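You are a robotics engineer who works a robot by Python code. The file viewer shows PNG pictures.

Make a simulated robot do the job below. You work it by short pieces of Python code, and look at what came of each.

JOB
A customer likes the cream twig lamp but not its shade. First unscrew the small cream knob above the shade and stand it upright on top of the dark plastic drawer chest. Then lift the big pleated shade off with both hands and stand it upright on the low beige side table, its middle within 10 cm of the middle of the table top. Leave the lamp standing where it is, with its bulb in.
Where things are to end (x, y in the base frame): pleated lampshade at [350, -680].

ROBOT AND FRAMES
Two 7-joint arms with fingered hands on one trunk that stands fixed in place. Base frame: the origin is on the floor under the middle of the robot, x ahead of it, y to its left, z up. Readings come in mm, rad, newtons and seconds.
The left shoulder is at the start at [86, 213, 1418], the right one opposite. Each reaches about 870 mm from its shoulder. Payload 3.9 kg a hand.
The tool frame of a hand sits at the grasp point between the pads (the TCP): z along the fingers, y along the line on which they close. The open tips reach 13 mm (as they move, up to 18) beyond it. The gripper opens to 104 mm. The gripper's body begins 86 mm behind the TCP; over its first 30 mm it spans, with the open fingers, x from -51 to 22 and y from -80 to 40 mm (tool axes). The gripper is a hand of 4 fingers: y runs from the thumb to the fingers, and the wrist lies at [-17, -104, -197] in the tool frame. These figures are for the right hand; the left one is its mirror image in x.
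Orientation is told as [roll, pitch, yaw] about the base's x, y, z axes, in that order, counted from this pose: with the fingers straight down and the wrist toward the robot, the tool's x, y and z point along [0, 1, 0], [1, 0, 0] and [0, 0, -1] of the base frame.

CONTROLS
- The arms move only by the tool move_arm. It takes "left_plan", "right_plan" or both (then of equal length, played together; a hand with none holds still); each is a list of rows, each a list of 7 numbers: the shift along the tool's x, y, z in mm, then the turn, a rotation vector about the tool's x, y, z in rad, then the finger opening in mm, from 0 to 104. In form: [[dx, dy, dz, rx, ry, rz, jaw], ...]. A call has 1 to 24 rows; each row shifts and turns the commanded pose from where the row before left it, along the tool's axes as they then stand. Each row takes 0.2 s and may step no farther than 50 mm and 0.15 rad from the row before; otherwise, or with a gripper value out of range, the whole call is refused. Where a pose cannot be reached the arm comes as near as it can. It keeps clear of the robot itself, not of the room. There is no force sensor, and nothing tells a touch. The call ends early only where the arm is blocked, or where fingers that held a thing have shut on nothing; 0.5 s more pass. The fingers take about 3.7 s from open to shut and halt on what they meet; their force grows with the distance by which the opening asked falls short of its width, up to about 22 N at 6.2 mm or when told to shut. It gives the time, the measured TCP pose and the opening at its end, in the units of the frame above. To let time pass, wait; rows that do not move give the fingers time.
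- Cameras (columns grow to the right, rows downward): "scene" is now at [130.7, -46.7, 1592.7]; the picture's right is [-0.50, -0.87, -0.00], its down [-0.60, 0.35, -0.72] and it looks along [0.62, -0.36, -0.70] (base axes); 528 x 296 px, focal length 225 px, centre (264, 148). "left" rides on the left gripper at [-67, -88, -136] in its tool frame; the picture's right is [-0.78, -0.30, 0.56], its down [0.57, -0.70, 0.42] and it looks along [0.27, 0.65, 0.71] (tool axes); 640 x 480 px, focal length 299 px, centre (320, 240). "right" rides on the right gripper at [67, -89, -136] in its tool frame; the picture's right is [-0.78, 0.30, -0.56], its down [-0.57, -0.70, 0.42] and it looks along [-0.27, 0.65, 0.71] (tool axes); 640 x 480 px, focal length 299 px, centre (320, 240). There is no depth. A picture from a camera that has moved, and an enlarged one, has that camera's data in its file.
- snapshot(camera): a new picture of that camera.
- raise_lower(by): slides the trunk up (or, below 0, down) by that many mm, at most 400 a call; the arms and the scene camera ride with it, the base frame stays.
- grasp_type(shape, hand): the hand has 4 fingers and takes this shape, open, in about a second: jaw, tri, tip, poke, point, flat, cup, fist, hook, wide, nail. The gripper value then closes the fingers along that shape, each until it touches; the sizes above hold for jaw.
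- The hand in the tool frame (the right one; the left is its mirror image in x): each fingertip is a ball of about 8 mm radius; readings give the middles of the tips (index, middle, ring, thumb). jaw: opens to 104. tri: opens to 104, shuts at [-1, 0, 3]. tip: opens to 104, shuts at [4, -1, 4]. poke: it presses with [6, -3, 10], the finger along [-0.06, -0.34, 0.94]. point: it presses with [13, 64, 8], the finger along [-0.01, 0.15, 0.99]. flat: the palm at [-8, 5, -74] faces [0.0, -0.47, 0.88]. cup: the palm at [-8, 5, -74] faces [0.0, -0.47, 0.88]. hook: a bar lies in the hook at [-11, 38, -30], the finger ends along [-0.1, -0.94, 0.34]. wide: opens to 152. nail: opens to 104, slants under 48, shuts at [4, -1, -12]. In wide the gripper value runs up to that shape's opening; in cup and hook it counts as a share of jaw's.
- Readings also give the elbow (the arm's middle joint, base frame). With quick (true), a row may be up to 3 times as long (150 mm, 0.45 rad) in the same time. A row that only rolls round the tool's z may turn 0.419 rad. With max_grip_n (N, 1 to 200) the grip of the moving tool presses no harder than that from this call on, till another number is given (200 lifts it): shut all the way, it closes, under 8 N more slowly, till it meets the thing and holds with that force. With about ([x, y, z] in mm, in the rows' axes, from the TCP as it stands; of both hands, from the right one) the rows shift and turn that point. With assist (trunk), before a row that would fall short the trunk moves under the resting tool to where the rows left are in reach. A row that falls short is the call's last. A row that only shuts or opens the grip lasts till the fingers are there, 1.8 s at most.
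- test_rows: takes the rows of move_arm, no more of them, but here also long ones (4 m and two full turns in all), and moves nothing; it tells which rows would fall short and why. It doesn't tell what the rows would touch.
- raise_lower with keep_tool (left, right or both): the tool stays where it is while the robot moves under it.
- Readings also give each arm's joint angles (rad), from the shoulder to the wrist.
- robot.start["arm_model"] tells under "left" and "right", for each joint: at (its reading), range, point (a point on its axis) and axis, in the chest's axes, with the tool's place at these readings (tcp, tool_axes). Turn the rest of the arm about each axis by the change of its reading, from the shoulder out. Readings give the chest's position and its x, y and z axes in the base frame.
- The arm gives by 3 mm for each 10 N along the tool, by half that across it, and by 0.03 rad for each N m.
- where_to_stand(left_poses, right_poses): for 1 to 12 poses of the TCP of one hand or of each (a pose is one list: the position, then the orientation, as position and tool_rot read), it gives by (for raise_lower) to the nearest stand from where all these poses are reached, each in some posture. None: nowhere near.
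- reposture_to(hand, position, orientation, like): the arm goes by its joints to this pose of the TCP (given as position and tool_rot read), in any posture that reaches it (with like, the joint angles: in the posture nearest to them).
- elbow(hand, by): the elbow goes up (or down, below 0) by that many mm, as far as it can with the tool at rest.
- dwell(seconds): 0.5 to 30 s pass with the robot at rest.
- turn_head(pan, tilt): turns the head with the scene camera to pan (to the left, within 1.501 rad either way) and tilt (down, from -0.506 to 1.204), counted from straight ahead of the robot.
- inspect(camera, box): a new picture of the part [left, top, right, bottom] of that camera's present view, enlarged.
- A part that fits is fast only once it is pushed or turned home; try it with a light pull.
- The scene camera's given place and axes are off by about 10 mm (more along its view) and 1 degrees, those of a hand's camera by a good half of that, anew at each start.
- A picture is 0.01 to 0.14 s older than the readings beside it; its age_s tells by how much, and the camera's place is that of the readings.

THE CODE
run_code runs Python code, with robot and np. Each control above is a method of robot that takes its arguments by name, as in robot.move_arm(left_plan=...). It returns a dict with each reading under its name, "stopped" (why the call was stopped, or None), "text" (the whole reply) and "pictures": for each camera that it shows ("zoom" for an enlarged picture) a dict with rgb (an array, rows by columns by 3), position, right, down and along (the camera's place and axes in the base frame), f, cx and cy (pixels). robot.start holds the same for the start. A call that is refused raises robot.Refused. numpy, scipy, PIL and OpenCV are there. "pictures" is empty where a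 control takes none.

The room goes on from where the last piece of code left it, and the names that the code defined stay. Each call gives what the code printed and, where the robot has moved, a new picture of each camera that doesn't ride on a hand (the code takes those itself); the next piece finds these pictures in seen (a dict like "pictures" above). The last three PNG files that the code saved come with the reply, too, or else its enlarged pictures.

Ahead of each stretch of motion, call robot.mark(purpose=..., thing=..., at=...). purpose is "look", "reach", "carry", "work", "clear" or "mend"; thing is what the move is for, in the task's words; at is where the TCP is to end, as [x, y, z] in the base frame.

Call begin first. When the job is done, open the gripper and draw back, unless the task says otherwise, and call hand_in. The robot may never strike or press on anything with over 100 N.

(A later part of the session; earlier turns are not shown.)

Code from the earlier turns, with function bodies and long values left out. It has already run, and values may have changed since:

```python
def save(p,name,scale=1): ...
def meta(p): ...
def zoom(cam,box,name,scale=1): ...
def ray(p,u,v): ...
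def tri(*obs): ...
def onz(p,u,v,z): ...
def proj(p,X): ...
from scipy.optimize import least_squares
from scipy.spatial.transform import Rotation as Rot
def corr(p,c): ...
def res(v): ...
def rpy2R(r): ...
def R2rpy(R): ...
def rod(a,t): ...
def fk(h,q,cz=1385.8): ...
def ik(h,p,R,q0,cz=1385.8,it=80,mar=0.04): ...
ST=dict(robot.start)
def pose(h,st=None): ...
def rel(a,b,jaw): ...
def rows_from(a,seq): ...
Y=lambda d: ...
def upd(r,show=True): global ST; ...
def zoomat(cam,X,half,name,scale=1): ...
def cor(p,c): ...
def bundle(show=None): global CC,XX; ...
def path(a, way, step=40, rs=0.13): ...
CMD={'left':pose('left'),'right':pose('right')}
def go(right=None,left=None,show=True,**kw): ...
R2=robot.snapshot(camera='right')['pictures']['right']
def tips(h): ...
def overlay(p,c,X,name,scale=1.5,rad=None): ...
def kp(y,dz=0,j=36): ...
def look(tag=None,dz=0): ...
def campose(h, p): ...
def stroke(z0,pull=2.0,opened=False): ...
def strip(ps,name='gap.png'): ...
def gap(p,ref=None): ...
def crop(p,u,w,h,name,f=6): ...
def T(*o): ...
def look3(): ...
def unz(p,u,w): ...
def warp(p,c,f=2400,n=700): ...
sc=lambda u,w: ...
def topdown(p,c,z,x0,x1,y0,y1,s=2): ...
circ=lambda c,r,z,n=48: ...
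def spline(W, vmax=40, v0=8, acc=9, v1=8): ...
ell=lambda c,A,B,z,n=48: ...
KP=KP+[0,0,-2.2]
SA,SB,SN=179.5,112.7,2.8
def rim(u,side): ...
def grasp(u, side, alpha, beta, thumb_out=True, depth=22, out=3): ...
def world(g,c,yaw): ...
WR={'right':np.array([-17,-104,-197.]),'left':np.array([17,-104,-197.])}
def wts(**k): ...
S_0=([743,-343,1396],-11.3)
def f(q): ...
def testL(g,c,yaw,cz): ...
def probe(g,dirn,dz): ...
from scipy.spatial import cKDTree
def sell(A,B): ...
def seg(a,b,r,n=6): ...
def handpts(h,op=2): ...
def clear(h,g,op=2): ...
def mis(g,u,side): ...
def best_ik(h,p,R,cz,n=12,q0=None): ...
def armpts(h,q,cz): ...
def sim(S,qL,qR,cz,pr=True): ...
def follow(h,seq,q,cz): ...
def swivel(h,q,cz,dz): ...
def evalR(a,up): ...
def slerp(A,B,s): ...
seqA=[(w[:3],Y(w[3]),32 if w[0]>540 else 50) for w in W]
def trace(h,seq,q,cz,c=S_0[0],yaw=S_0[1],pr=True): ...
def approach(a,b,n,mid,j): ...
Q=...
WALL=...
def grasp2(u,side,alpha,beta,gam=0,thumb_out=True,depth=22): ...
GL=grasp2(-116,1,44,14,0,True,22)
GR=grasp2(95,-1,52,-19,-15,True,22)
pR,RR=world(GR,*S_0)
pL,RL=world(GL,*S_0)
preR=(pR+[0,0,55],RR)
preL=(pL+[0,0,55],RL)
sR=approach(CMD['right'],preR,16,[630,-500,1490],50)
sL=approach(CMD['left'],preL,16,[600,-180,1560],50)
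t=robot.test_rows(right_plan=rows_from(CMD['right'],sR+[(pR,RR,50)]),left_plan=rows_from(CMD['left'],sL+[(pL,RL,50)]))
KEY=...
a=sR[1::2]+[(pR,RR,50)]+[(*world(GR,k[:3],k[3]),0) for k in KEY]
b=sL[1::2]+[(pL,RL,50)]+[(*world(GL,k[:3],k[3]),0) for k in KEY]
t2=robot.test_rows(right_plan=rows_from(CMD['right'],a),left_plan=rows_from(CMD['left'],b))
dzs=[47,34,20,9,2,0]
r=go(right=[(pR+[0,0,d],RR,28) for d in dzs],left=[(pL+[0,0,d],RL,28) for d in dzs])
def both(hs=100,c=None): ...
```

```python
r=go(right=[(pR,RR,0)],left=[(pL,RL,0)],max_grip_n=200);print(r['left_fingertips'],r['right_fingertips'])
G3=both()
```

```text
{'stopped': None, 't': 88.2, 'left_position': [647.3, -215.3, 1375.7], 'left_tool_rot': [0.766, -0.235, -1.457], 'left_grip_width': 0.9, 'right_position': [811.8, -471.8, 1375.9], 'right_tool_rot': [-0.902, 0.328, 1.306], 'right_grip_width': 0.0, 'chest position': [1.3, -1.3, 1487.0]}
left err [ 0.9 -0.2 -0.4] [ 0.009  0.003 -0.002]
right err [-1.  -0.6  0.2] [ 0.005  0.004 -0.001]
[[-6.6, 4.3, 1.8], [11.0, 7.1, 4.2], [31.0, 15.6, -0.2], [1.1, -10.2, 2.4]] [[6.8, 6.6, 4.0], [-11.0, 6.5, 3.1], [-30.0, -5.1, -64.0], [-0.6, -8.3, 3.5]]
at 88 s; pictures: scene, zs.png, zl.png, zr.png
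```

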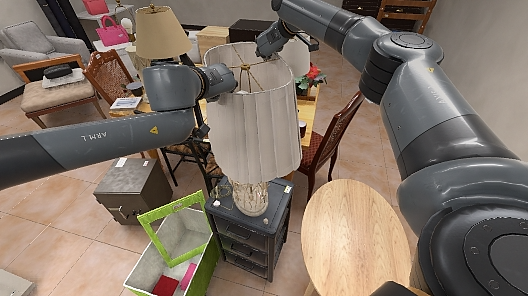

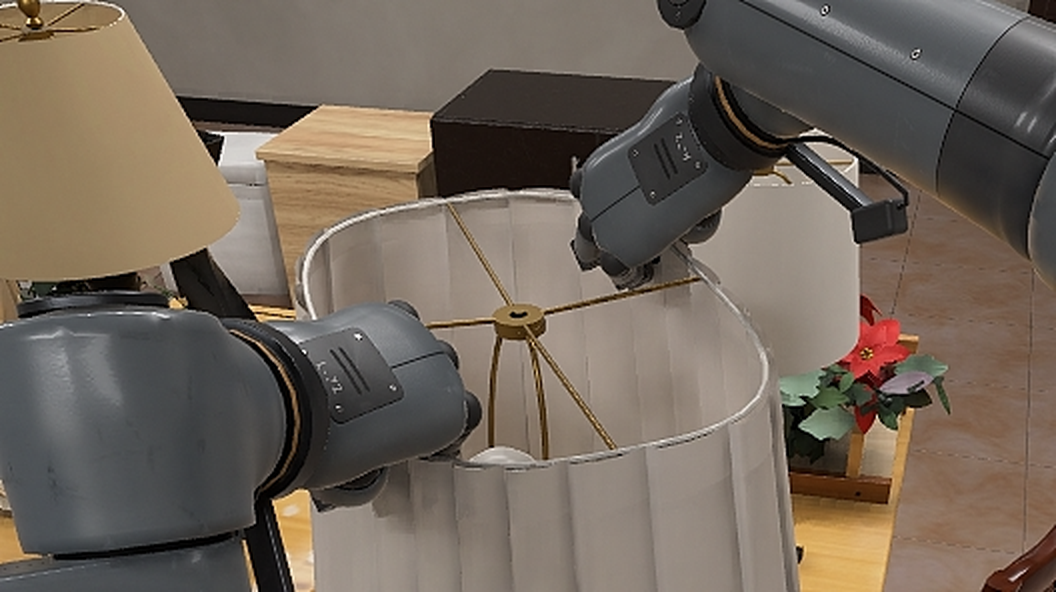

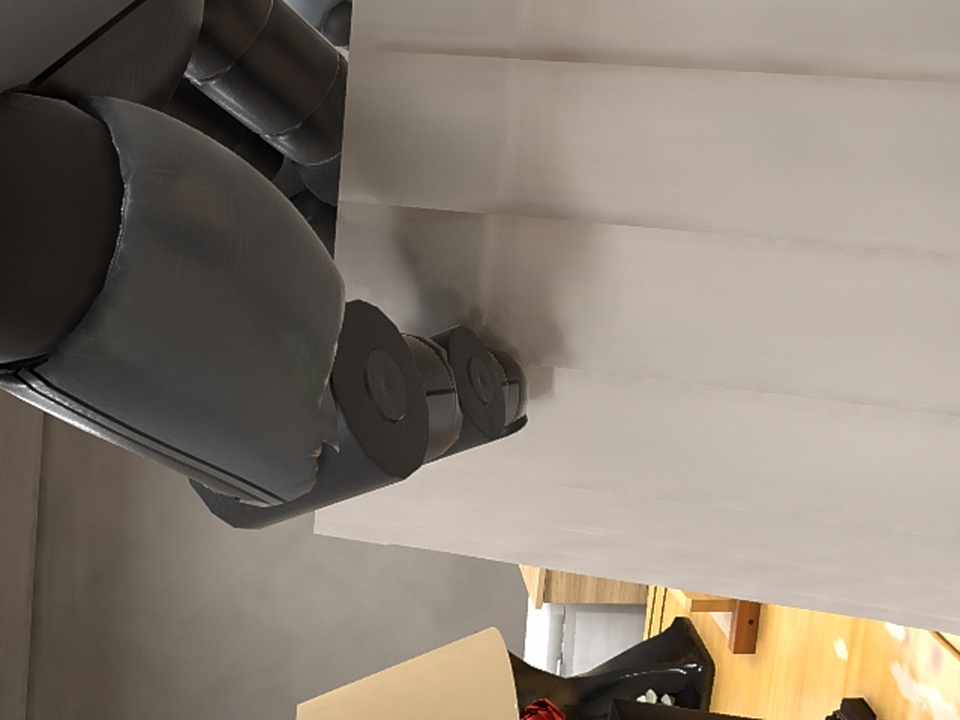

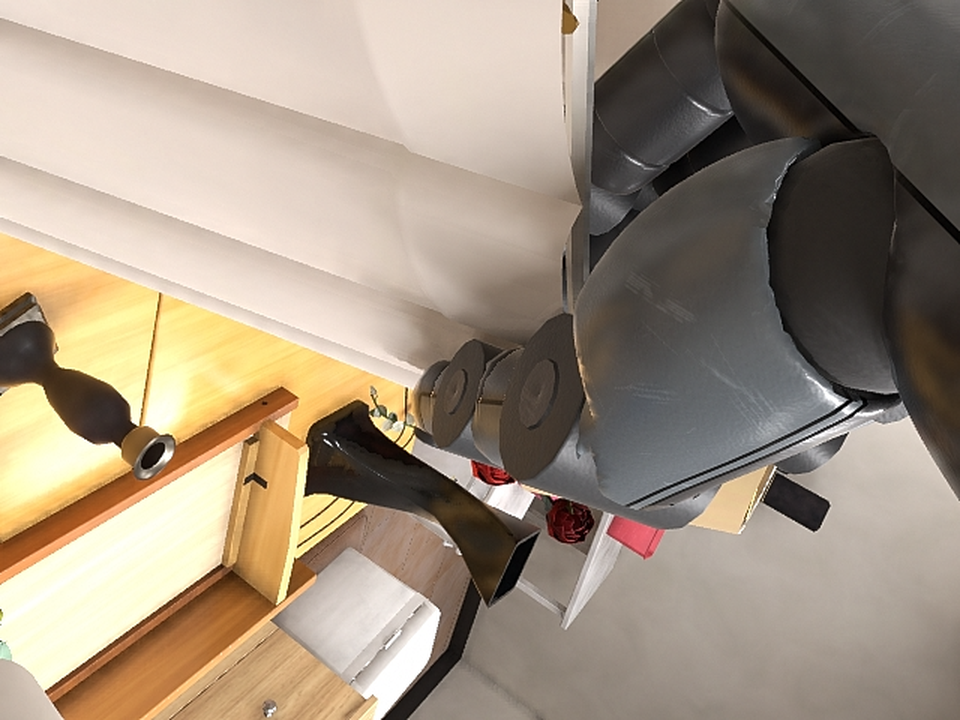

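```python
def carry(S,j=0,test=True,**kw):
    a=[(*world(GR,k[:3],k[3]),j) for k in S];b=[(*world(GL,k[:3],k[3]),j) for k in S]
    if test:
        t=robot.test_rows(right_plan=rows_from(CMD['right'],a),left_plan=rows_from(CMD['left'],b))['text']
        if not t.startswith('every'):print(t);return None
    return go(right=a,left=b,**kw)
robot.mark(purpose='carry',thing='big pleated shade',at=world(GR,[350,-615,888],-55)[0].tolist())
r=carry([[743,-343,1396+d,-11.3] for d in(2,5,10,16,22)]);print(r['left_fingertips'],r['right_fingertips'])
G4=both()
```

```text
{'stopped': None, 't': 89.7, 'left_position': [646.0, -213.7, 1399.5], 'left_tool_rot': [0.765, -0.233, -1.456], 'left_grip_width': 0.9, 'right_position': [813.6, -471.9, 1397.3], 'right_tool_rot': [-0.9, 0.327, 1.308], 'right_grip_width': 0.0, 'chest position': [1.6, -1.2, 1487.3]}
left err [-0.4  1.4  1.4] [ 0.011  0.004 -0.001]
right err [ 0.8 -0.7 -0.4] [0.006 0.006 0.001]
[[-6.6, 4.3, 1.8], [10.6, 7.0, 4.2], [31.0, 15.6, -0.2], [-0.2, -10.7, 1.7]] [[6.8, 6.6, 4.0], [-11.0, 6.5, 3.1], [-30.0, -5.1, -64.0], [-0.6, -8.3, 3.5]]
at 90 s; pictures: scene, zs.png, zl.png, zr.png
```

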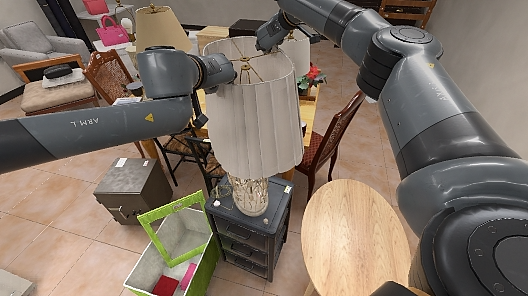

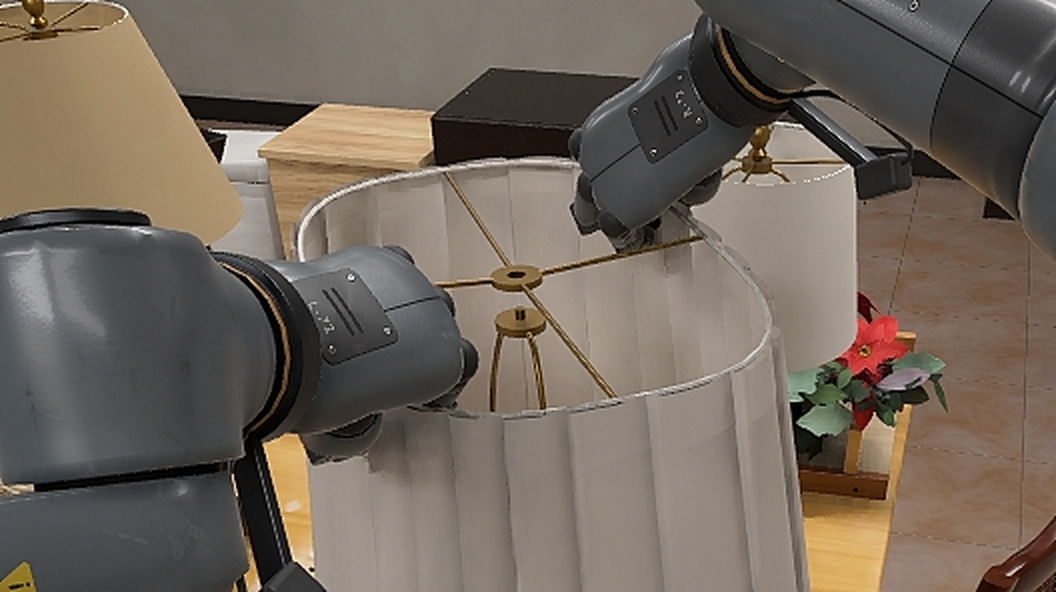

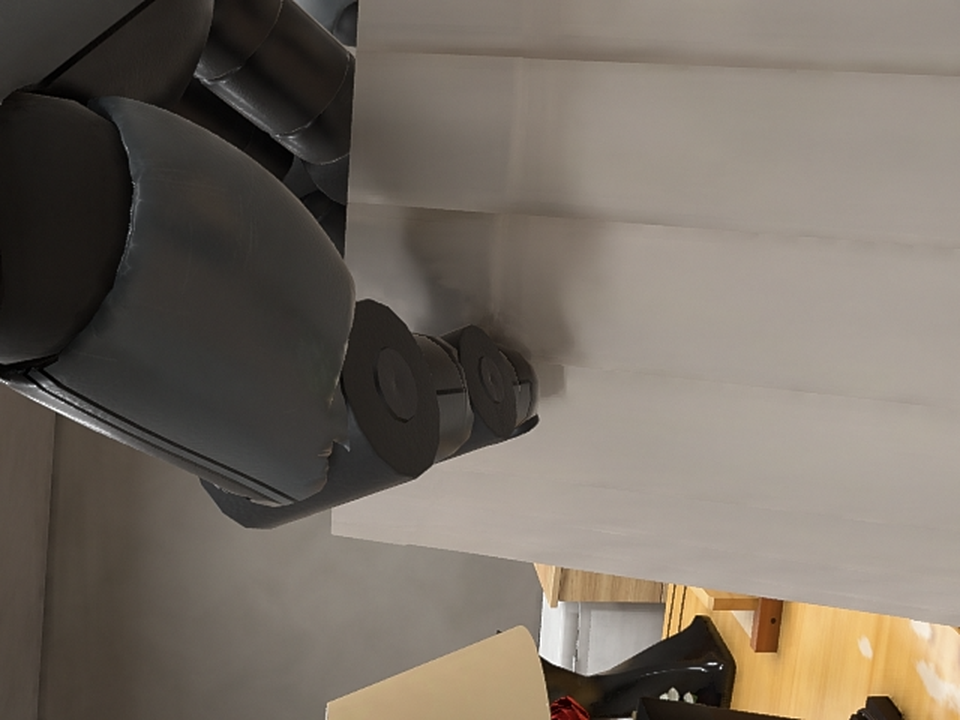

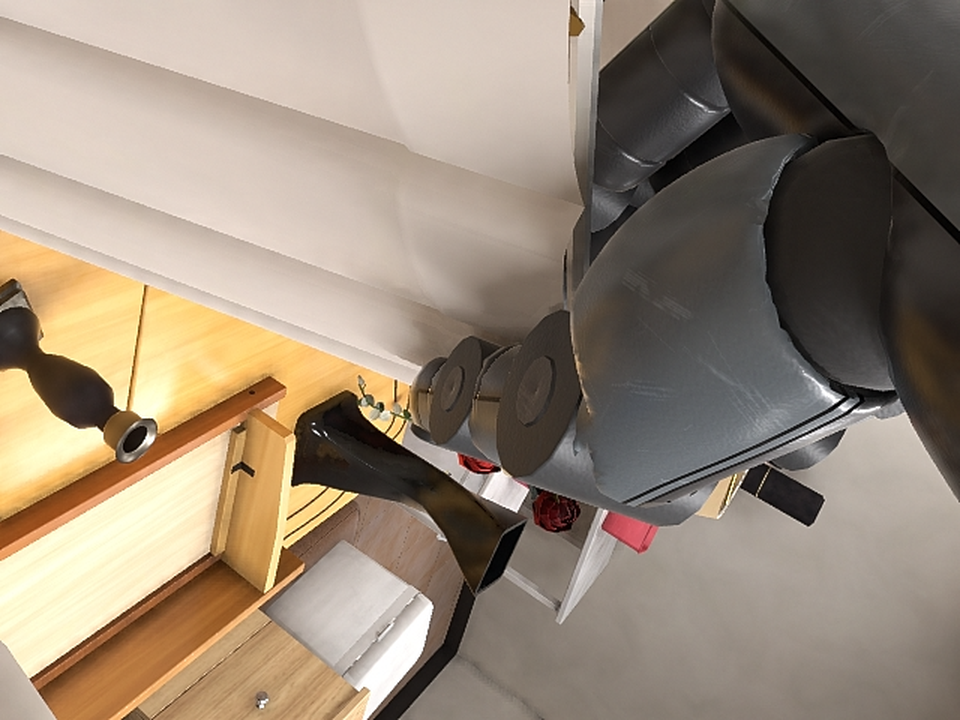

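```python
SP1=spline([[743,-343,1418,-11.3],[725,-341,1495,-13],[700,-340,1565,-15],[672,-348,1640,-18],[640,-368,1694,-22]],vmax=26,v0=7,acc=7,v1=7)
qL=np.array(ST['left_joint angles']);qR=np.array(ST['right_joint angles'])
_=sim(SP1[2::3],qL,qR,1487)
r=carry(SP1);print(r['text'])
G5s=robot.snapshot(camera='scene')['pictures']['scene'];G5l=robot.snapshot(camera='left')['pictures']['left'];G5r=robot.snapshot(camera='right')['pictures']['right']
RIMS=np.vstack([np.c_[sell(SA,SB)[::12],np.zeros(60)],np.c_[sell(241,153)[::12],np.full(60,-266)]])
def ovs(k,ps,extra=[]):
    Q=rod(np.array([0,0,1.]),np.radians(k[3]))
    for p,c_ in ps:overlay(p,c_,[x for x in list(np.array(k[:3])+RIMS@Q.T)+list(extra) if (x-p['position'])@p['along']>30],'z%s.png'%c_,2.5 if c_=='s' else 1.5)
ovs(SP1[-1],((G5s,'s'),(G5l,'l'),(G5r,'r')),[np.array([743,-343,1392.])])
```

```text
[ 735. -342. 1457.  -12.] e 0 0 arm [154, 94] lamp 104 body 423 [ 1.8  0.5 -1.6  1.6  0.7 -0.5  0.5] [ 1.5  1.1 -1.2  0.8  1.9 -0.9 -1.8] [ 308. -405. 1555.]
[ 714. -340. 1527.  -14.] e 0 0 arm [154, 81] lamp 114 body 397 [ 1.9  0.6 -1.5  1.6  1.  -0.5  0.4] [ 1.6  1.2 -1.3  1.   1.9 -1.  -1.7] [ 287. -418. 1584.]
[ 689. -342. 1596.  -16.] e 0 0 arm [153, 68] lamp 117 body 376 [ 2.1  0.7 -1.5  1.7  1.3 -0.5  0.2] [ 1.7  1.3 -1.3  1.   1.8 -1.1 -1.6] [ 269. -423. 1610.]
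[ 660. -354. 1663.  -19.] e 0 0 arm [152, 53] lamp 102 body 346 [ 2.2  0.7 -1.5  1.6  1.6 -0.6 -0.1] [ 1.8  1.3 -1.3  1.   1.8 -1.2 -1.5] [ 254. -423. 1633.]
[ 640. -368. 1694.  -22.] e 0 0 arm [152, 46] lamp 90 body 327 [ 2.2  0.7 -1.4  1.5  1.7 -0.6 -0.2] [ 1.9  1.4 -1.3  1.   1.7 -1.3 -1.5] [ 242. -426. 1643.]
{'stopped': None, 't': 93.1, 'left_position': [569.5, -224.7, 1673.5], 'left_tool_rot': [0.766, -0.244, -1.643], 'left_grip_width': 0.9, 'right_position': [684.7, -507.7, 1673.1], 'right_tool_rot': [-0.904, 0.333, 1.129], 'right_grip_width': 0.0, 'chest position': [0.6, -1.5, 1486.1]}
left err [ 0.7 -0.4 -0.6] [ 0.     0.002 -0.001]
right err [-0.1 -0.7 -0.6] [0.    0.004 0.01 ]
t: 93.1
left_position: [569.5, -224.7, 1673.5]
left_tool_rot: [0.766, -0.244, -1.643]
left_grip_width: 0.9
left_shape: jaw
left_fingertips: [[-6.6, 4.3, 1.8], [10.7, 7.0, 3.8], [30.4, 15.2, 0.2], [-0.2, -10.7, 1.7]]
left_joint angles: [2.189, 0.646, -1.344, 1.489, 1.669, -0.674, -0.206]
left_elbow: [311.3, 229.9, 1699.5]
right_position: [684.7, -507.7, 1673.1]
right_tool_rot: [-0.904, 0.333, 1.129]
right_grip_width: 0.0
right_shape: tri
right_fingertips: [[6.8, 6.6, 4.0], [-11.0, 6.5, 3.1], [-29.8, -3.9, -64.9], [-0.2, -8.7, 2.7]]
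right_joint angles: [1.892, 1.356, -1.232, 0.965, 1.74, -1.332, -1.501]
right_elbow: [243.6, -424.6, 1641.3]
left joints allow a turn about the tool's z of: [0.873, -2.094]
right joints allow a turn about the tool's z of: [3.84, -0.349]
trunk travel left (down, up): [-940.0, 0.0]
chest position: [0.6, -1.5, 1486.1]
chest axes: [[1.0, -0.0001, -0.0005], [0.0001, 1.0, 0.0006], [0.0005, -0.0006, 1.0]]
head pan, tilt: [-0.524, 0.768]
at 93 s; pictures: scene, zs.png, zl.png, zr.png
```

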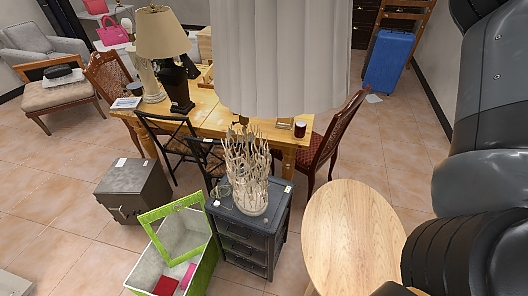

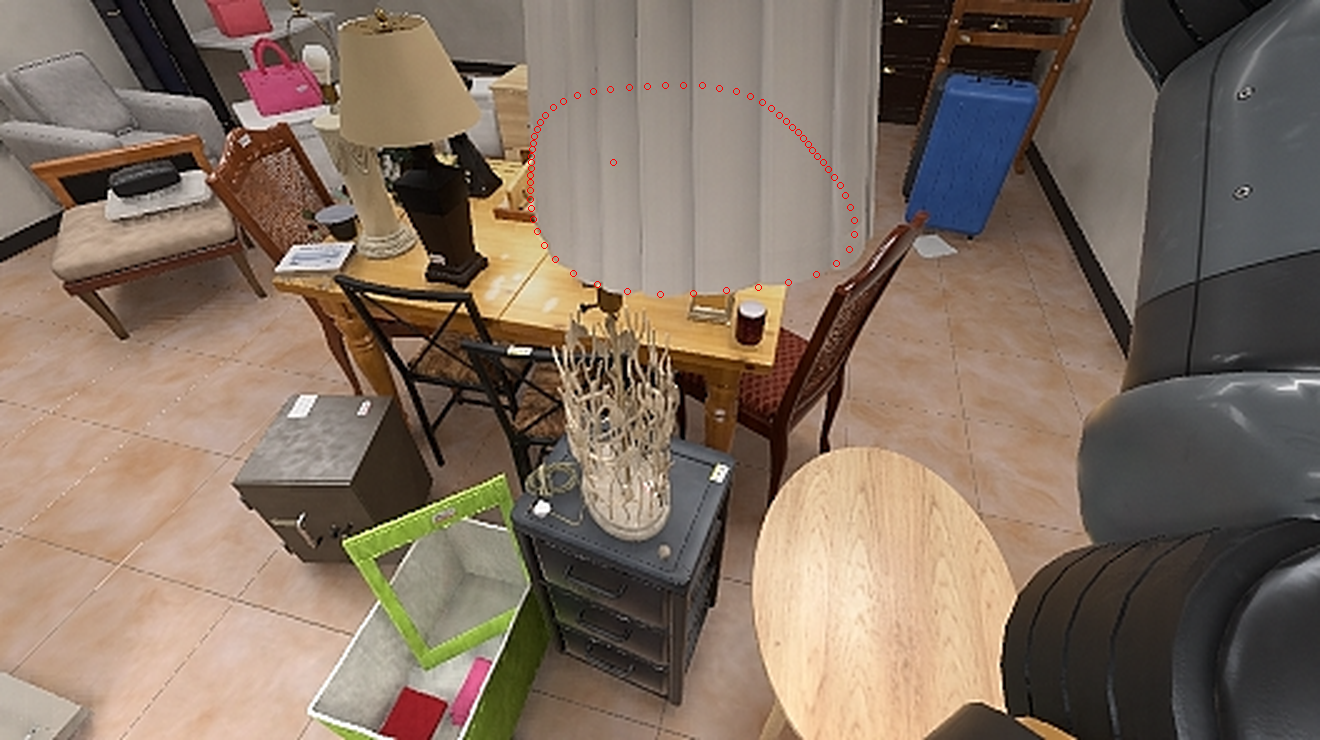

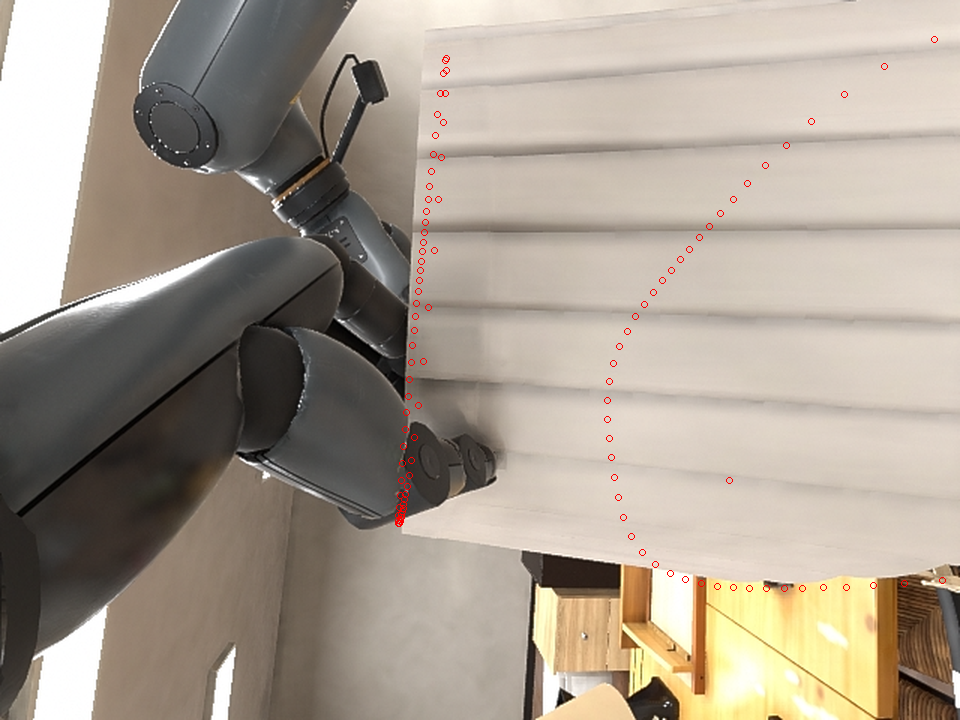

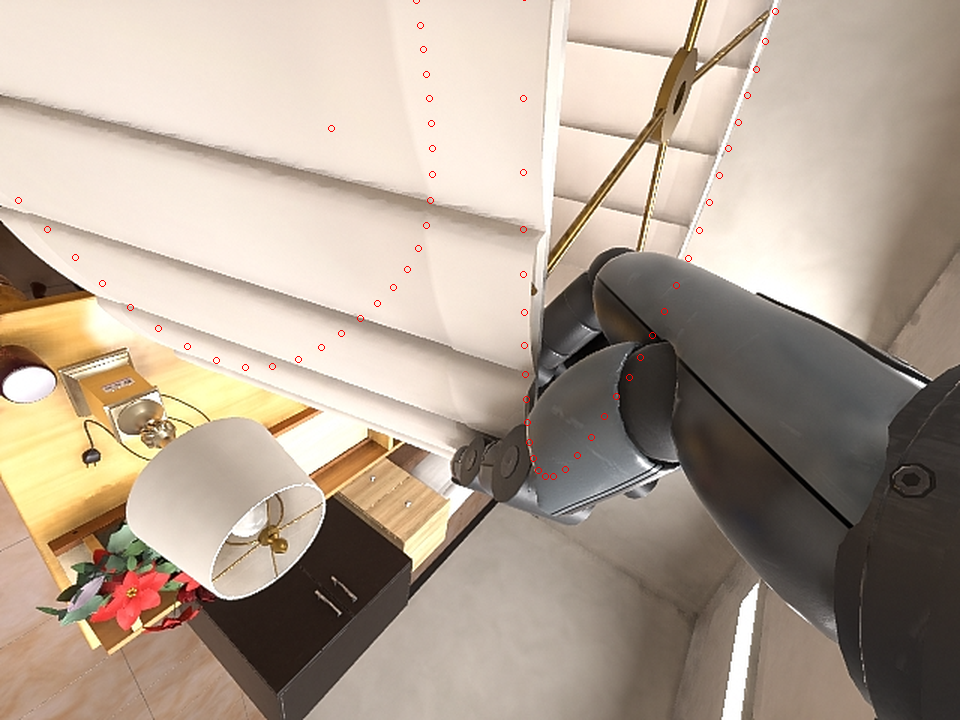

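```python
SP2=spline([[640,-368,1694,-22],[585,-435,1698,-29],[505,-505,1670,-38],[425,-565,1555,-47],[352,-612,1400,-55]],vmax=27,v0=7,acc=6,v1=7)
qL=np.array(ST['left_joint angles']);qR=np.array(ST['right_joint angles']);print(len(SP2))
_=sim(SP2[1::2],qL,qR,1487)
r=carry(SP2)
if r: print(r['text'])
if r and not r['stopped']:
    r=upd(robot.turn_head(pan=-1.0,tilt=0.95),False)
G6s=robot.snapshot(camera='scene')['pictures']['scene'];G6l=robot.snapshot(camera='left')['pictures']['left'];G6r=robot.snapshot(camera='right')['pictures']['right']
ovs(SP2[-1],((G6s,'s'),(G6l,'l'),(G6r,'r')),[np.array([350,-680,622.])])
```

```text
23
[ 628. -384. 1696.  -24.] e 0 0 arm [152, 45] lamp 73 body 322 [ 2.2  0.6 -1.3  1.5  1.7 -0.7 -0.2] [ 1.9  1.4 -1.2  1.   1.7 -1.3 -1.5] [ 232. -435. 1640.]
[ 601. -418. 1698.  -27.] e 0 0 arm [152, 43] lamp 49 body 311 [ 2.2  0.5 -1.3  1.4  1.7 -0.7 -0.3] [ 1.9  1.5 -1.2  1.1  1.7 -1.3 -1.4] [ 204. -453. 1635.]
[ 563. -456. 1695.  -32.] e 0 0 arm [152, 43] lamp 53 body 297 [ 2.2  0.5 -1.3  1.4  1.7 -0.7 -0.3] [ 1.9  1.7 -1.2  1.2  1.7 -1.4 -1.4] [ 165. -472. 1627.]
[ 524. -490. 1680.  -36.] e 0 0 arm [152, 46] lamp 86 body 285 [ 2.2  0.4 -1.2  1.4  1.7 -0.6 -0.3] [ 1.8  1.9 -1.2  1.4  1.7 -1.3 -1.4] [ 120. -486. 1614.]
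[ 487. -519. 1655.  -40.] e 0 0 arm [152, 52] lamp 131 body 279 [ 2.2  0.4 -1.3  1.4  1.7 -0.6 -0.3] [ 1.8  2.  -1.3  1.5  1.7 -1.3 -1.4] [  73. -491. 1602.]
[ 459. -541. 1616.  -43.] e 0 0 arm [152, 63] lamp 160 body 281 [ 2.2  0.3 -1.3  1.4  1.7 -0.5 -0.3] [ 1.7  2.2 -1.3  1.6  1.8 -1.2 -1.3] [  29. -489. 1590.]
[ 434. -559. 1571.  -46.] e 0 0 arm [152, 75] lamp 186 body 285 [ 2.2  0.3 -1.4  1.5  1.6 -0.4 -0.2] [ 1.7  2.3 -1.4  1.7  1.8 -1.1 -1.3] [  -8. -480. 1581.]
[ 409. -576. 1527.  -49.] e 0 0 arm [152, 84] lamp 214 body 290 [ 2.1  0.2 -1.5  1.5  1.4 -0.3 -0.1] [ 1.7  2.4 -1.5  1.8  1.8 -1.  -1.3] [ -39. -468. 1573.]
[ 386. -591. 1481.  -51.] e 0 0 arm [153, 93] lamp 204 body 297 [ 2.1  0.1 -1.5  1.5  1.2 -0.2  0. ] [ 1.4  2.5 -1.5  1.9  1.9 -0.8 -1.4] [ -60. -448. 1597.]
[ 366. -604. 1435.  -53.] e 0 10 arm [153, 101] lamp 203 body 305 [ 1.9  0.1 -1.5  1.5  1.  -0.2  0.1] [ 1.   2.5 -1.4  1.9  2.2 -0.5 -1.5] [ -40. -432. 1649.]
[ 354. -611. 1406.  -55.] e 0 9 arm [153, 103] lamp 207 body 310 [ 1.9 -0.  -1.5  1.4  0.9 -0.2  0.1] [ 0.9  2.5 -1.4  1.8  2.4 -0.4 -1.7] [ -26. -427. 1666.]
{'stopped': None, 't': 99.3, 'left_position': [370.6, -453.1, 1380.3], 'left_tool_rot': [0.769, -0.238, -2.211], 'left_grip_width': 0.9, 'right_position': [312.3, -752.7, 1381.4], 'right_tool_rot': [-0.905, 0.331, 0.542], 'right_grip_width': 0.0, 'chest position': [0.3, -1.7, 1486.4]}
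left err [ 0.1 -0.4  0.2] [ 0.004 -0.005  0.007]
right err [-1.6  0.3  1.7] [ 0.002  0.001 -0.001]
t: 99.3
left_position: [370.6, -453.1, 1380.3]
left_tool_rot: [0.769, -0.238, -2.211]
left_grip_width: 0.9
left_shape: jaw
left_fingertips: [[-7.2, 3.9, 2.6], [11.1, 6.1, 4.6], [30.4, 15.2, 0.2], [-0.2, -10.7, 1.7]]
left_joint angles: [1.822, -0.014, -1.485, 1.426, 0.937, -0.258, 0.045]
left_elbow: [349.9, 83.7, 1541.9]
right_position: [312.3, -752.7, 1381.4]
right_tool_rot: [-0.905, 0.331, 0.542]
right_grip_width: 0.0
right_shape: tri
right_fingertips: [[6.8, 6.6, 4.0], [-11.0, 6.5, 3.1], [-29.8, -3.9, -64.9], [0.4, -9.5, 2.9]]
right_joint angles: [-0.178, 0.798, 1.105, 1.908, 0.913, -1.578, -1.553]
right_elbow: [32.5, -448.8, 1307.6]
left joints allow a turn about the tool's z of: [0.0, -0.524]
right joints allow a turn about the tool's z of: [1.92, -2.618]
trunk travel left (down, up): [-940.0, 0.0]
chest position: [0.3, -1.7, 1486.4]
chest axes: [[1.0, 0.0, -0.0003], [0.0, 1.0, 0.0008], [0.0003, -0.0008, 1.0]]
head pan, tilt: [-0.524, 0.768]
at 101 s; pictures: scene, zs.png, zl.png, zr.png
```

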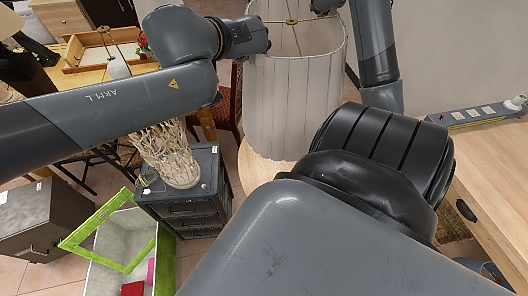

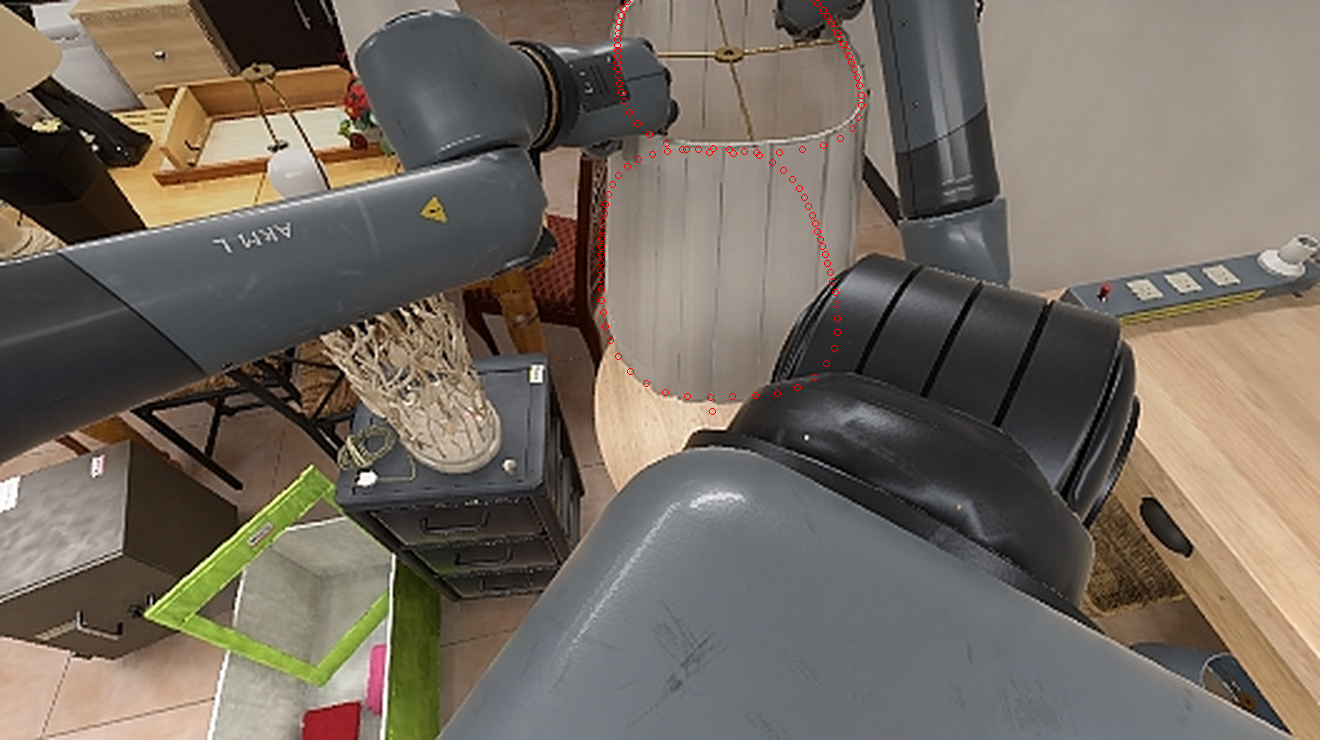

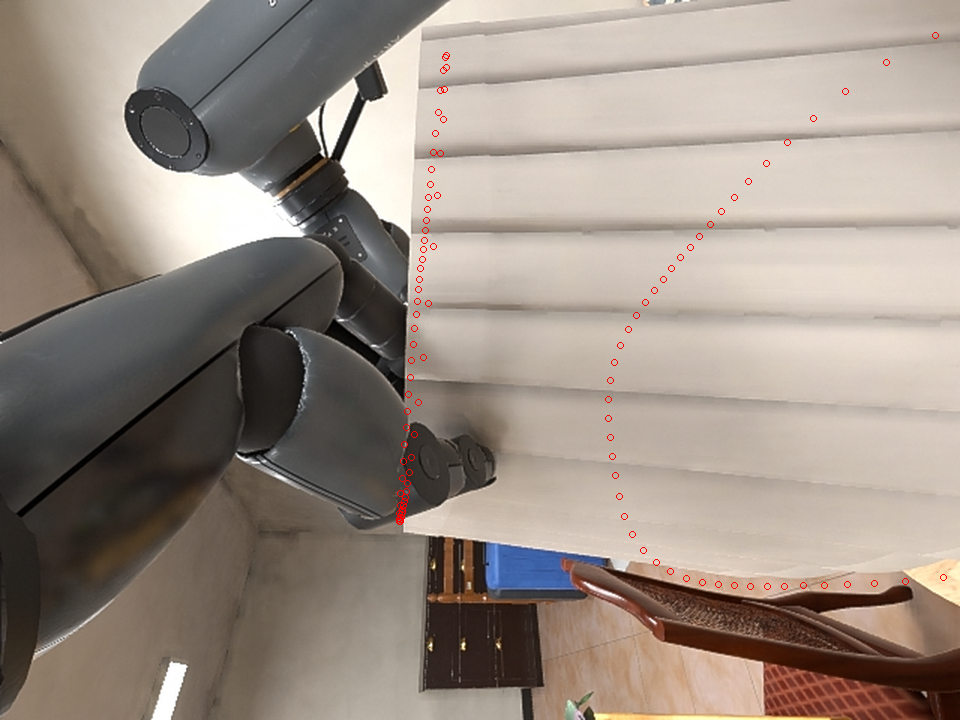

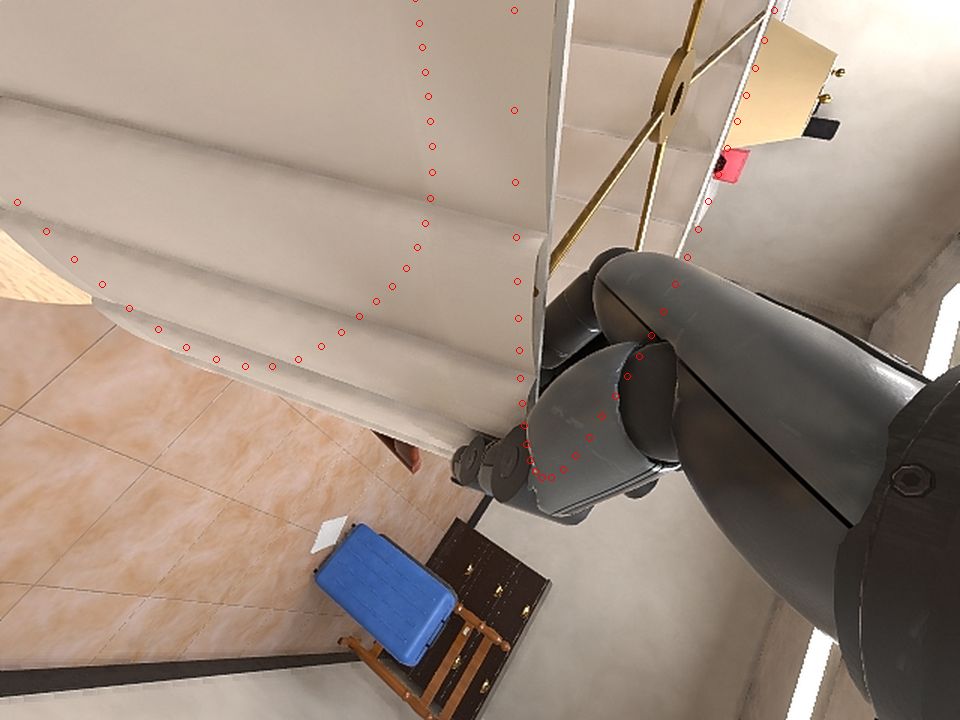

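```python
print('red switch',T(('s',G6s,1103/2.5,291/2.5),('r',R2,1010/2,822/2)))
for z in(700,750,800,850,900):
    print(z,[np.round(onz(cor(G6s,CC['s']),u/2.5,w/2.5,z)[:2]).tolist() for u,w in((1055,289),(1135,445),(1320,660))],[np.round(onz(cor(R2,CC['r']),u/2,w/2,z)[:2]).tolist() for u,w in((925,787),(975,958))])
P=armpts('right',np.array(ST['right_joint angles']),1486.4);print(np.round(P[::2]))
H1s=zoomat('scene',[352,-612,1330],110,'zs.png',2.5)
H1r=robot.inspect(camera='right',box=[330,0,590,195])['pictures']['zoom'];save(H1r,'zr.png',1.5)
```

```text
red switch (array([ -185.9, -1080.5,   937.6]), [3.2, 3.2])
700 [[-183.0, -1361.0], [-392.0, -1005.0], [-676.0, -746.0]] [[-229.0, -1213.0], [-467.0, -1004.0]]
750 [[-168.0, -1295.0], [-367.0, -957.0], [-636.0, -711.0]] [[-173.0, -1159.0], [-398.0, -961.0]]
800 [[-154.0, -1229.0], [-342.0, -909.0], [-596.0, -677.0]] [[-118.0, -1104.0], [-329.0, -918.0]]
850 [[-140.0, -1162.0], [-317.0, -861.0], [-557.0, -642.0]] [[-62.0, -1050.0], [-261.0, -875.0]]
900 [[-126.0, -1096.0], [-291.0, -813.0], [-517.0, -608.0]] [[-6.0, -995.0], [-192.0, -832.0]]
[[  67. -223. 1487.   65.]
 [  49. -305. 1408.   65.]
 [  31. -388. 1328.   65.]
 [  37. -448. 1305.   65.]
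 [ 109. -524. 1391.   50.]
 [ 135. -542. 1426.   50.]
 [ 160. -559. 1461.   50.]
 [ 172. -568. 1478.   42.]
 [ 197. -586. 1513.   42.]
 [ 223. -603. 1548.   42.]
 [ 221. -605. 1547.   42.]
 [ 207. -631. 1545.   42.]
 [ 192. -656. 1543.   42.]]
at 101 s; pictures: zs.png, zr.png
```

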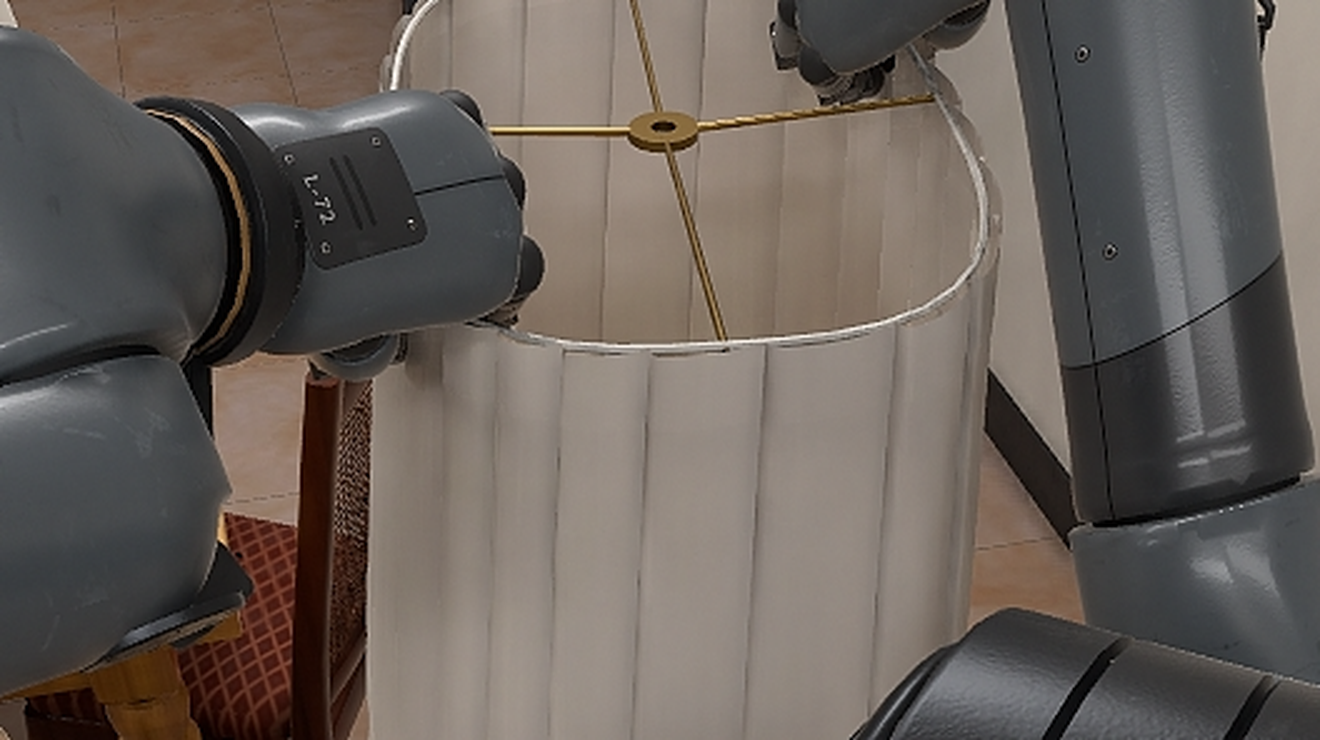

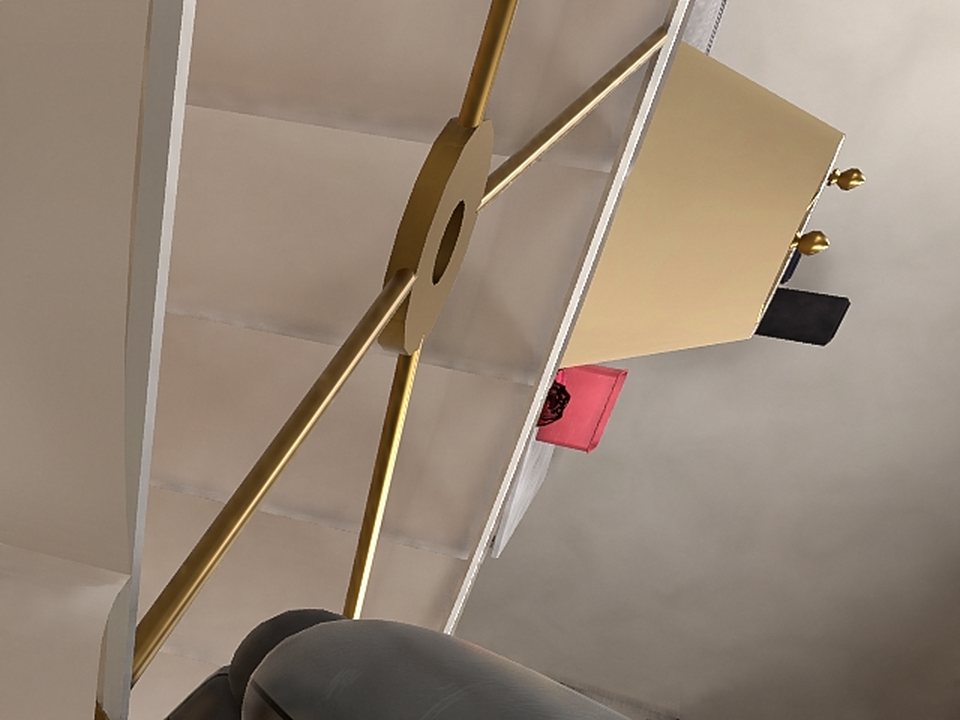

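```python
TOP=np.c_[sell(SA,SB),np.zeros(720)]
def fitshade(obs,edges,k):
    def f(v):
        R=Rot.from_rotvec(v[3:]).as_matrix()@rod(np.array([0,0,1.]),np.radians(k[3]));c=np.array(k[:3])+v[:3];r=[]
        for c_,p,u,w,X in obs:
            q=cor(p,CC[c_]);o,d=ray(q,u,w);r+=list(np.cross(c+R@np.array(X,float)-o,d))
        for c_,p,u,w in edges:
            o,d=ray(cor(p,CC[c_]),u,w);e=np.cross(c+TOP@R.T-o,d);n=np.linalg.norm(e,axis=1);i=n.argmin();t=e[(i+1)%720]-e[i-1];r.append(0.6*np.cross(e[i],t)@d/np.linalg.norm(t))
        return np.array(r)
    s=least_squares(f,np.zeros(6),x_scale=[1,1,1,.01,.01,.01]);print('offset',np.round(s.x[:3],1),'rot deg',np.round(np.degrees(s.x[3:]),2),'rms',np.round(np.sqrt(np.mean(s.fun**2)),2));return s.x
HUB=[0,0,-5.7]
v6=fitshade([('s',H1s,663/2.5,127/2.5,HUB),('s',H1s,723/2.5,345/2.5,[-SA,0,0]),('s',H1s,938/2.5,98/2.5,[0,-SB,0]),('r',H1r,449/1.5,242/1.5,HUB),('r',H1r,674/1.5,30/1.5,[0,SB,0])],
 [('s',H1s,u/2.5,w/2.5) for u,w in((397,70),(420,10),(560,342),(880,324),(983,220))]+[('r',H1r,u/1.5,w/1.5) for u,w in((172,10),(152,300),(137,520),(570,330),(452,625))],SP2[-1])
t=robot.test_rows(right_plan=rows_from(CMD['right'],[(*world(GR,[351,-616,z],-55),0) for z in(1370,1340,1310,1280)]),left_plan=rows_from(CMD['left'],[(*world(GL,[351,-616,z],-55),0) for z in(1370,1340,1310,1280)]));print(t['text'])
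r=upd(robot.raise_lower(by=-400));print(r['right_elbow'],r['left_elbow'])
for h in CMD:CMD[h]=(CMD[h][0]+[0,0,-400],CMD[h][1]);print(h,pose(h)[0]-CMD[h][0])
G7s=robot.snapshot(camera='scene')['pictures']['scene'];G7l=robot.snapshot(camera='left')['pictures']['left'];G7r=robot.snapshot(camera='right')['pictures']['right']
k7=SP2[-1]-[0,0,400,0]
ovs(k7,((G7s,'s'),(G7l,'l'),(G7r,'r')),[np.array([350,-680,622.])])
```

```text
offset [1.8 0.5 1.1] rot deg [ 0.72  2.62 -0.38] rms 0.41
every row is in reach
left fingertips at the last pose, as now bent (base frame): [[364.0, -459.0, 1254.0], [375.0, -467.0, 1266.0], [382.0, -478.0, 1285.0], [376.0, -450.0, 1256.0]]
right fingertips at the last pose, as now bent (base frame): [[314.0, -754.0, 1251.0], [324.0, -760.0, 1265.0], [309.0, -720.0, 1322.0], [306.0, -763.0, 1261.0]]
{'stopped': None, 't': 106.2, 'left_position': [370.5, -452.1, 980.2], 'left_tool_rot': [0.769, -0.244, -2.213], 'left_grip_width': 1.0, 'right_position': [313.0, -753.6, 983.3], 'right_tool_rot': [-0.906, 0.332, 0.544], 'right_grip_width': 0.0, 'chest position': [0.6, -0.7, 1087.3]}
[40.4, -447.8, 905.2] [348.0, 85.3, 1148.5]
left [-0.03816054  0.6419218   0.106083  ]
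right [-0.9059936  -0.64565141  3.55364192]
at 106 s; pictures: scene, zs.png, zl.png, zr.png
```

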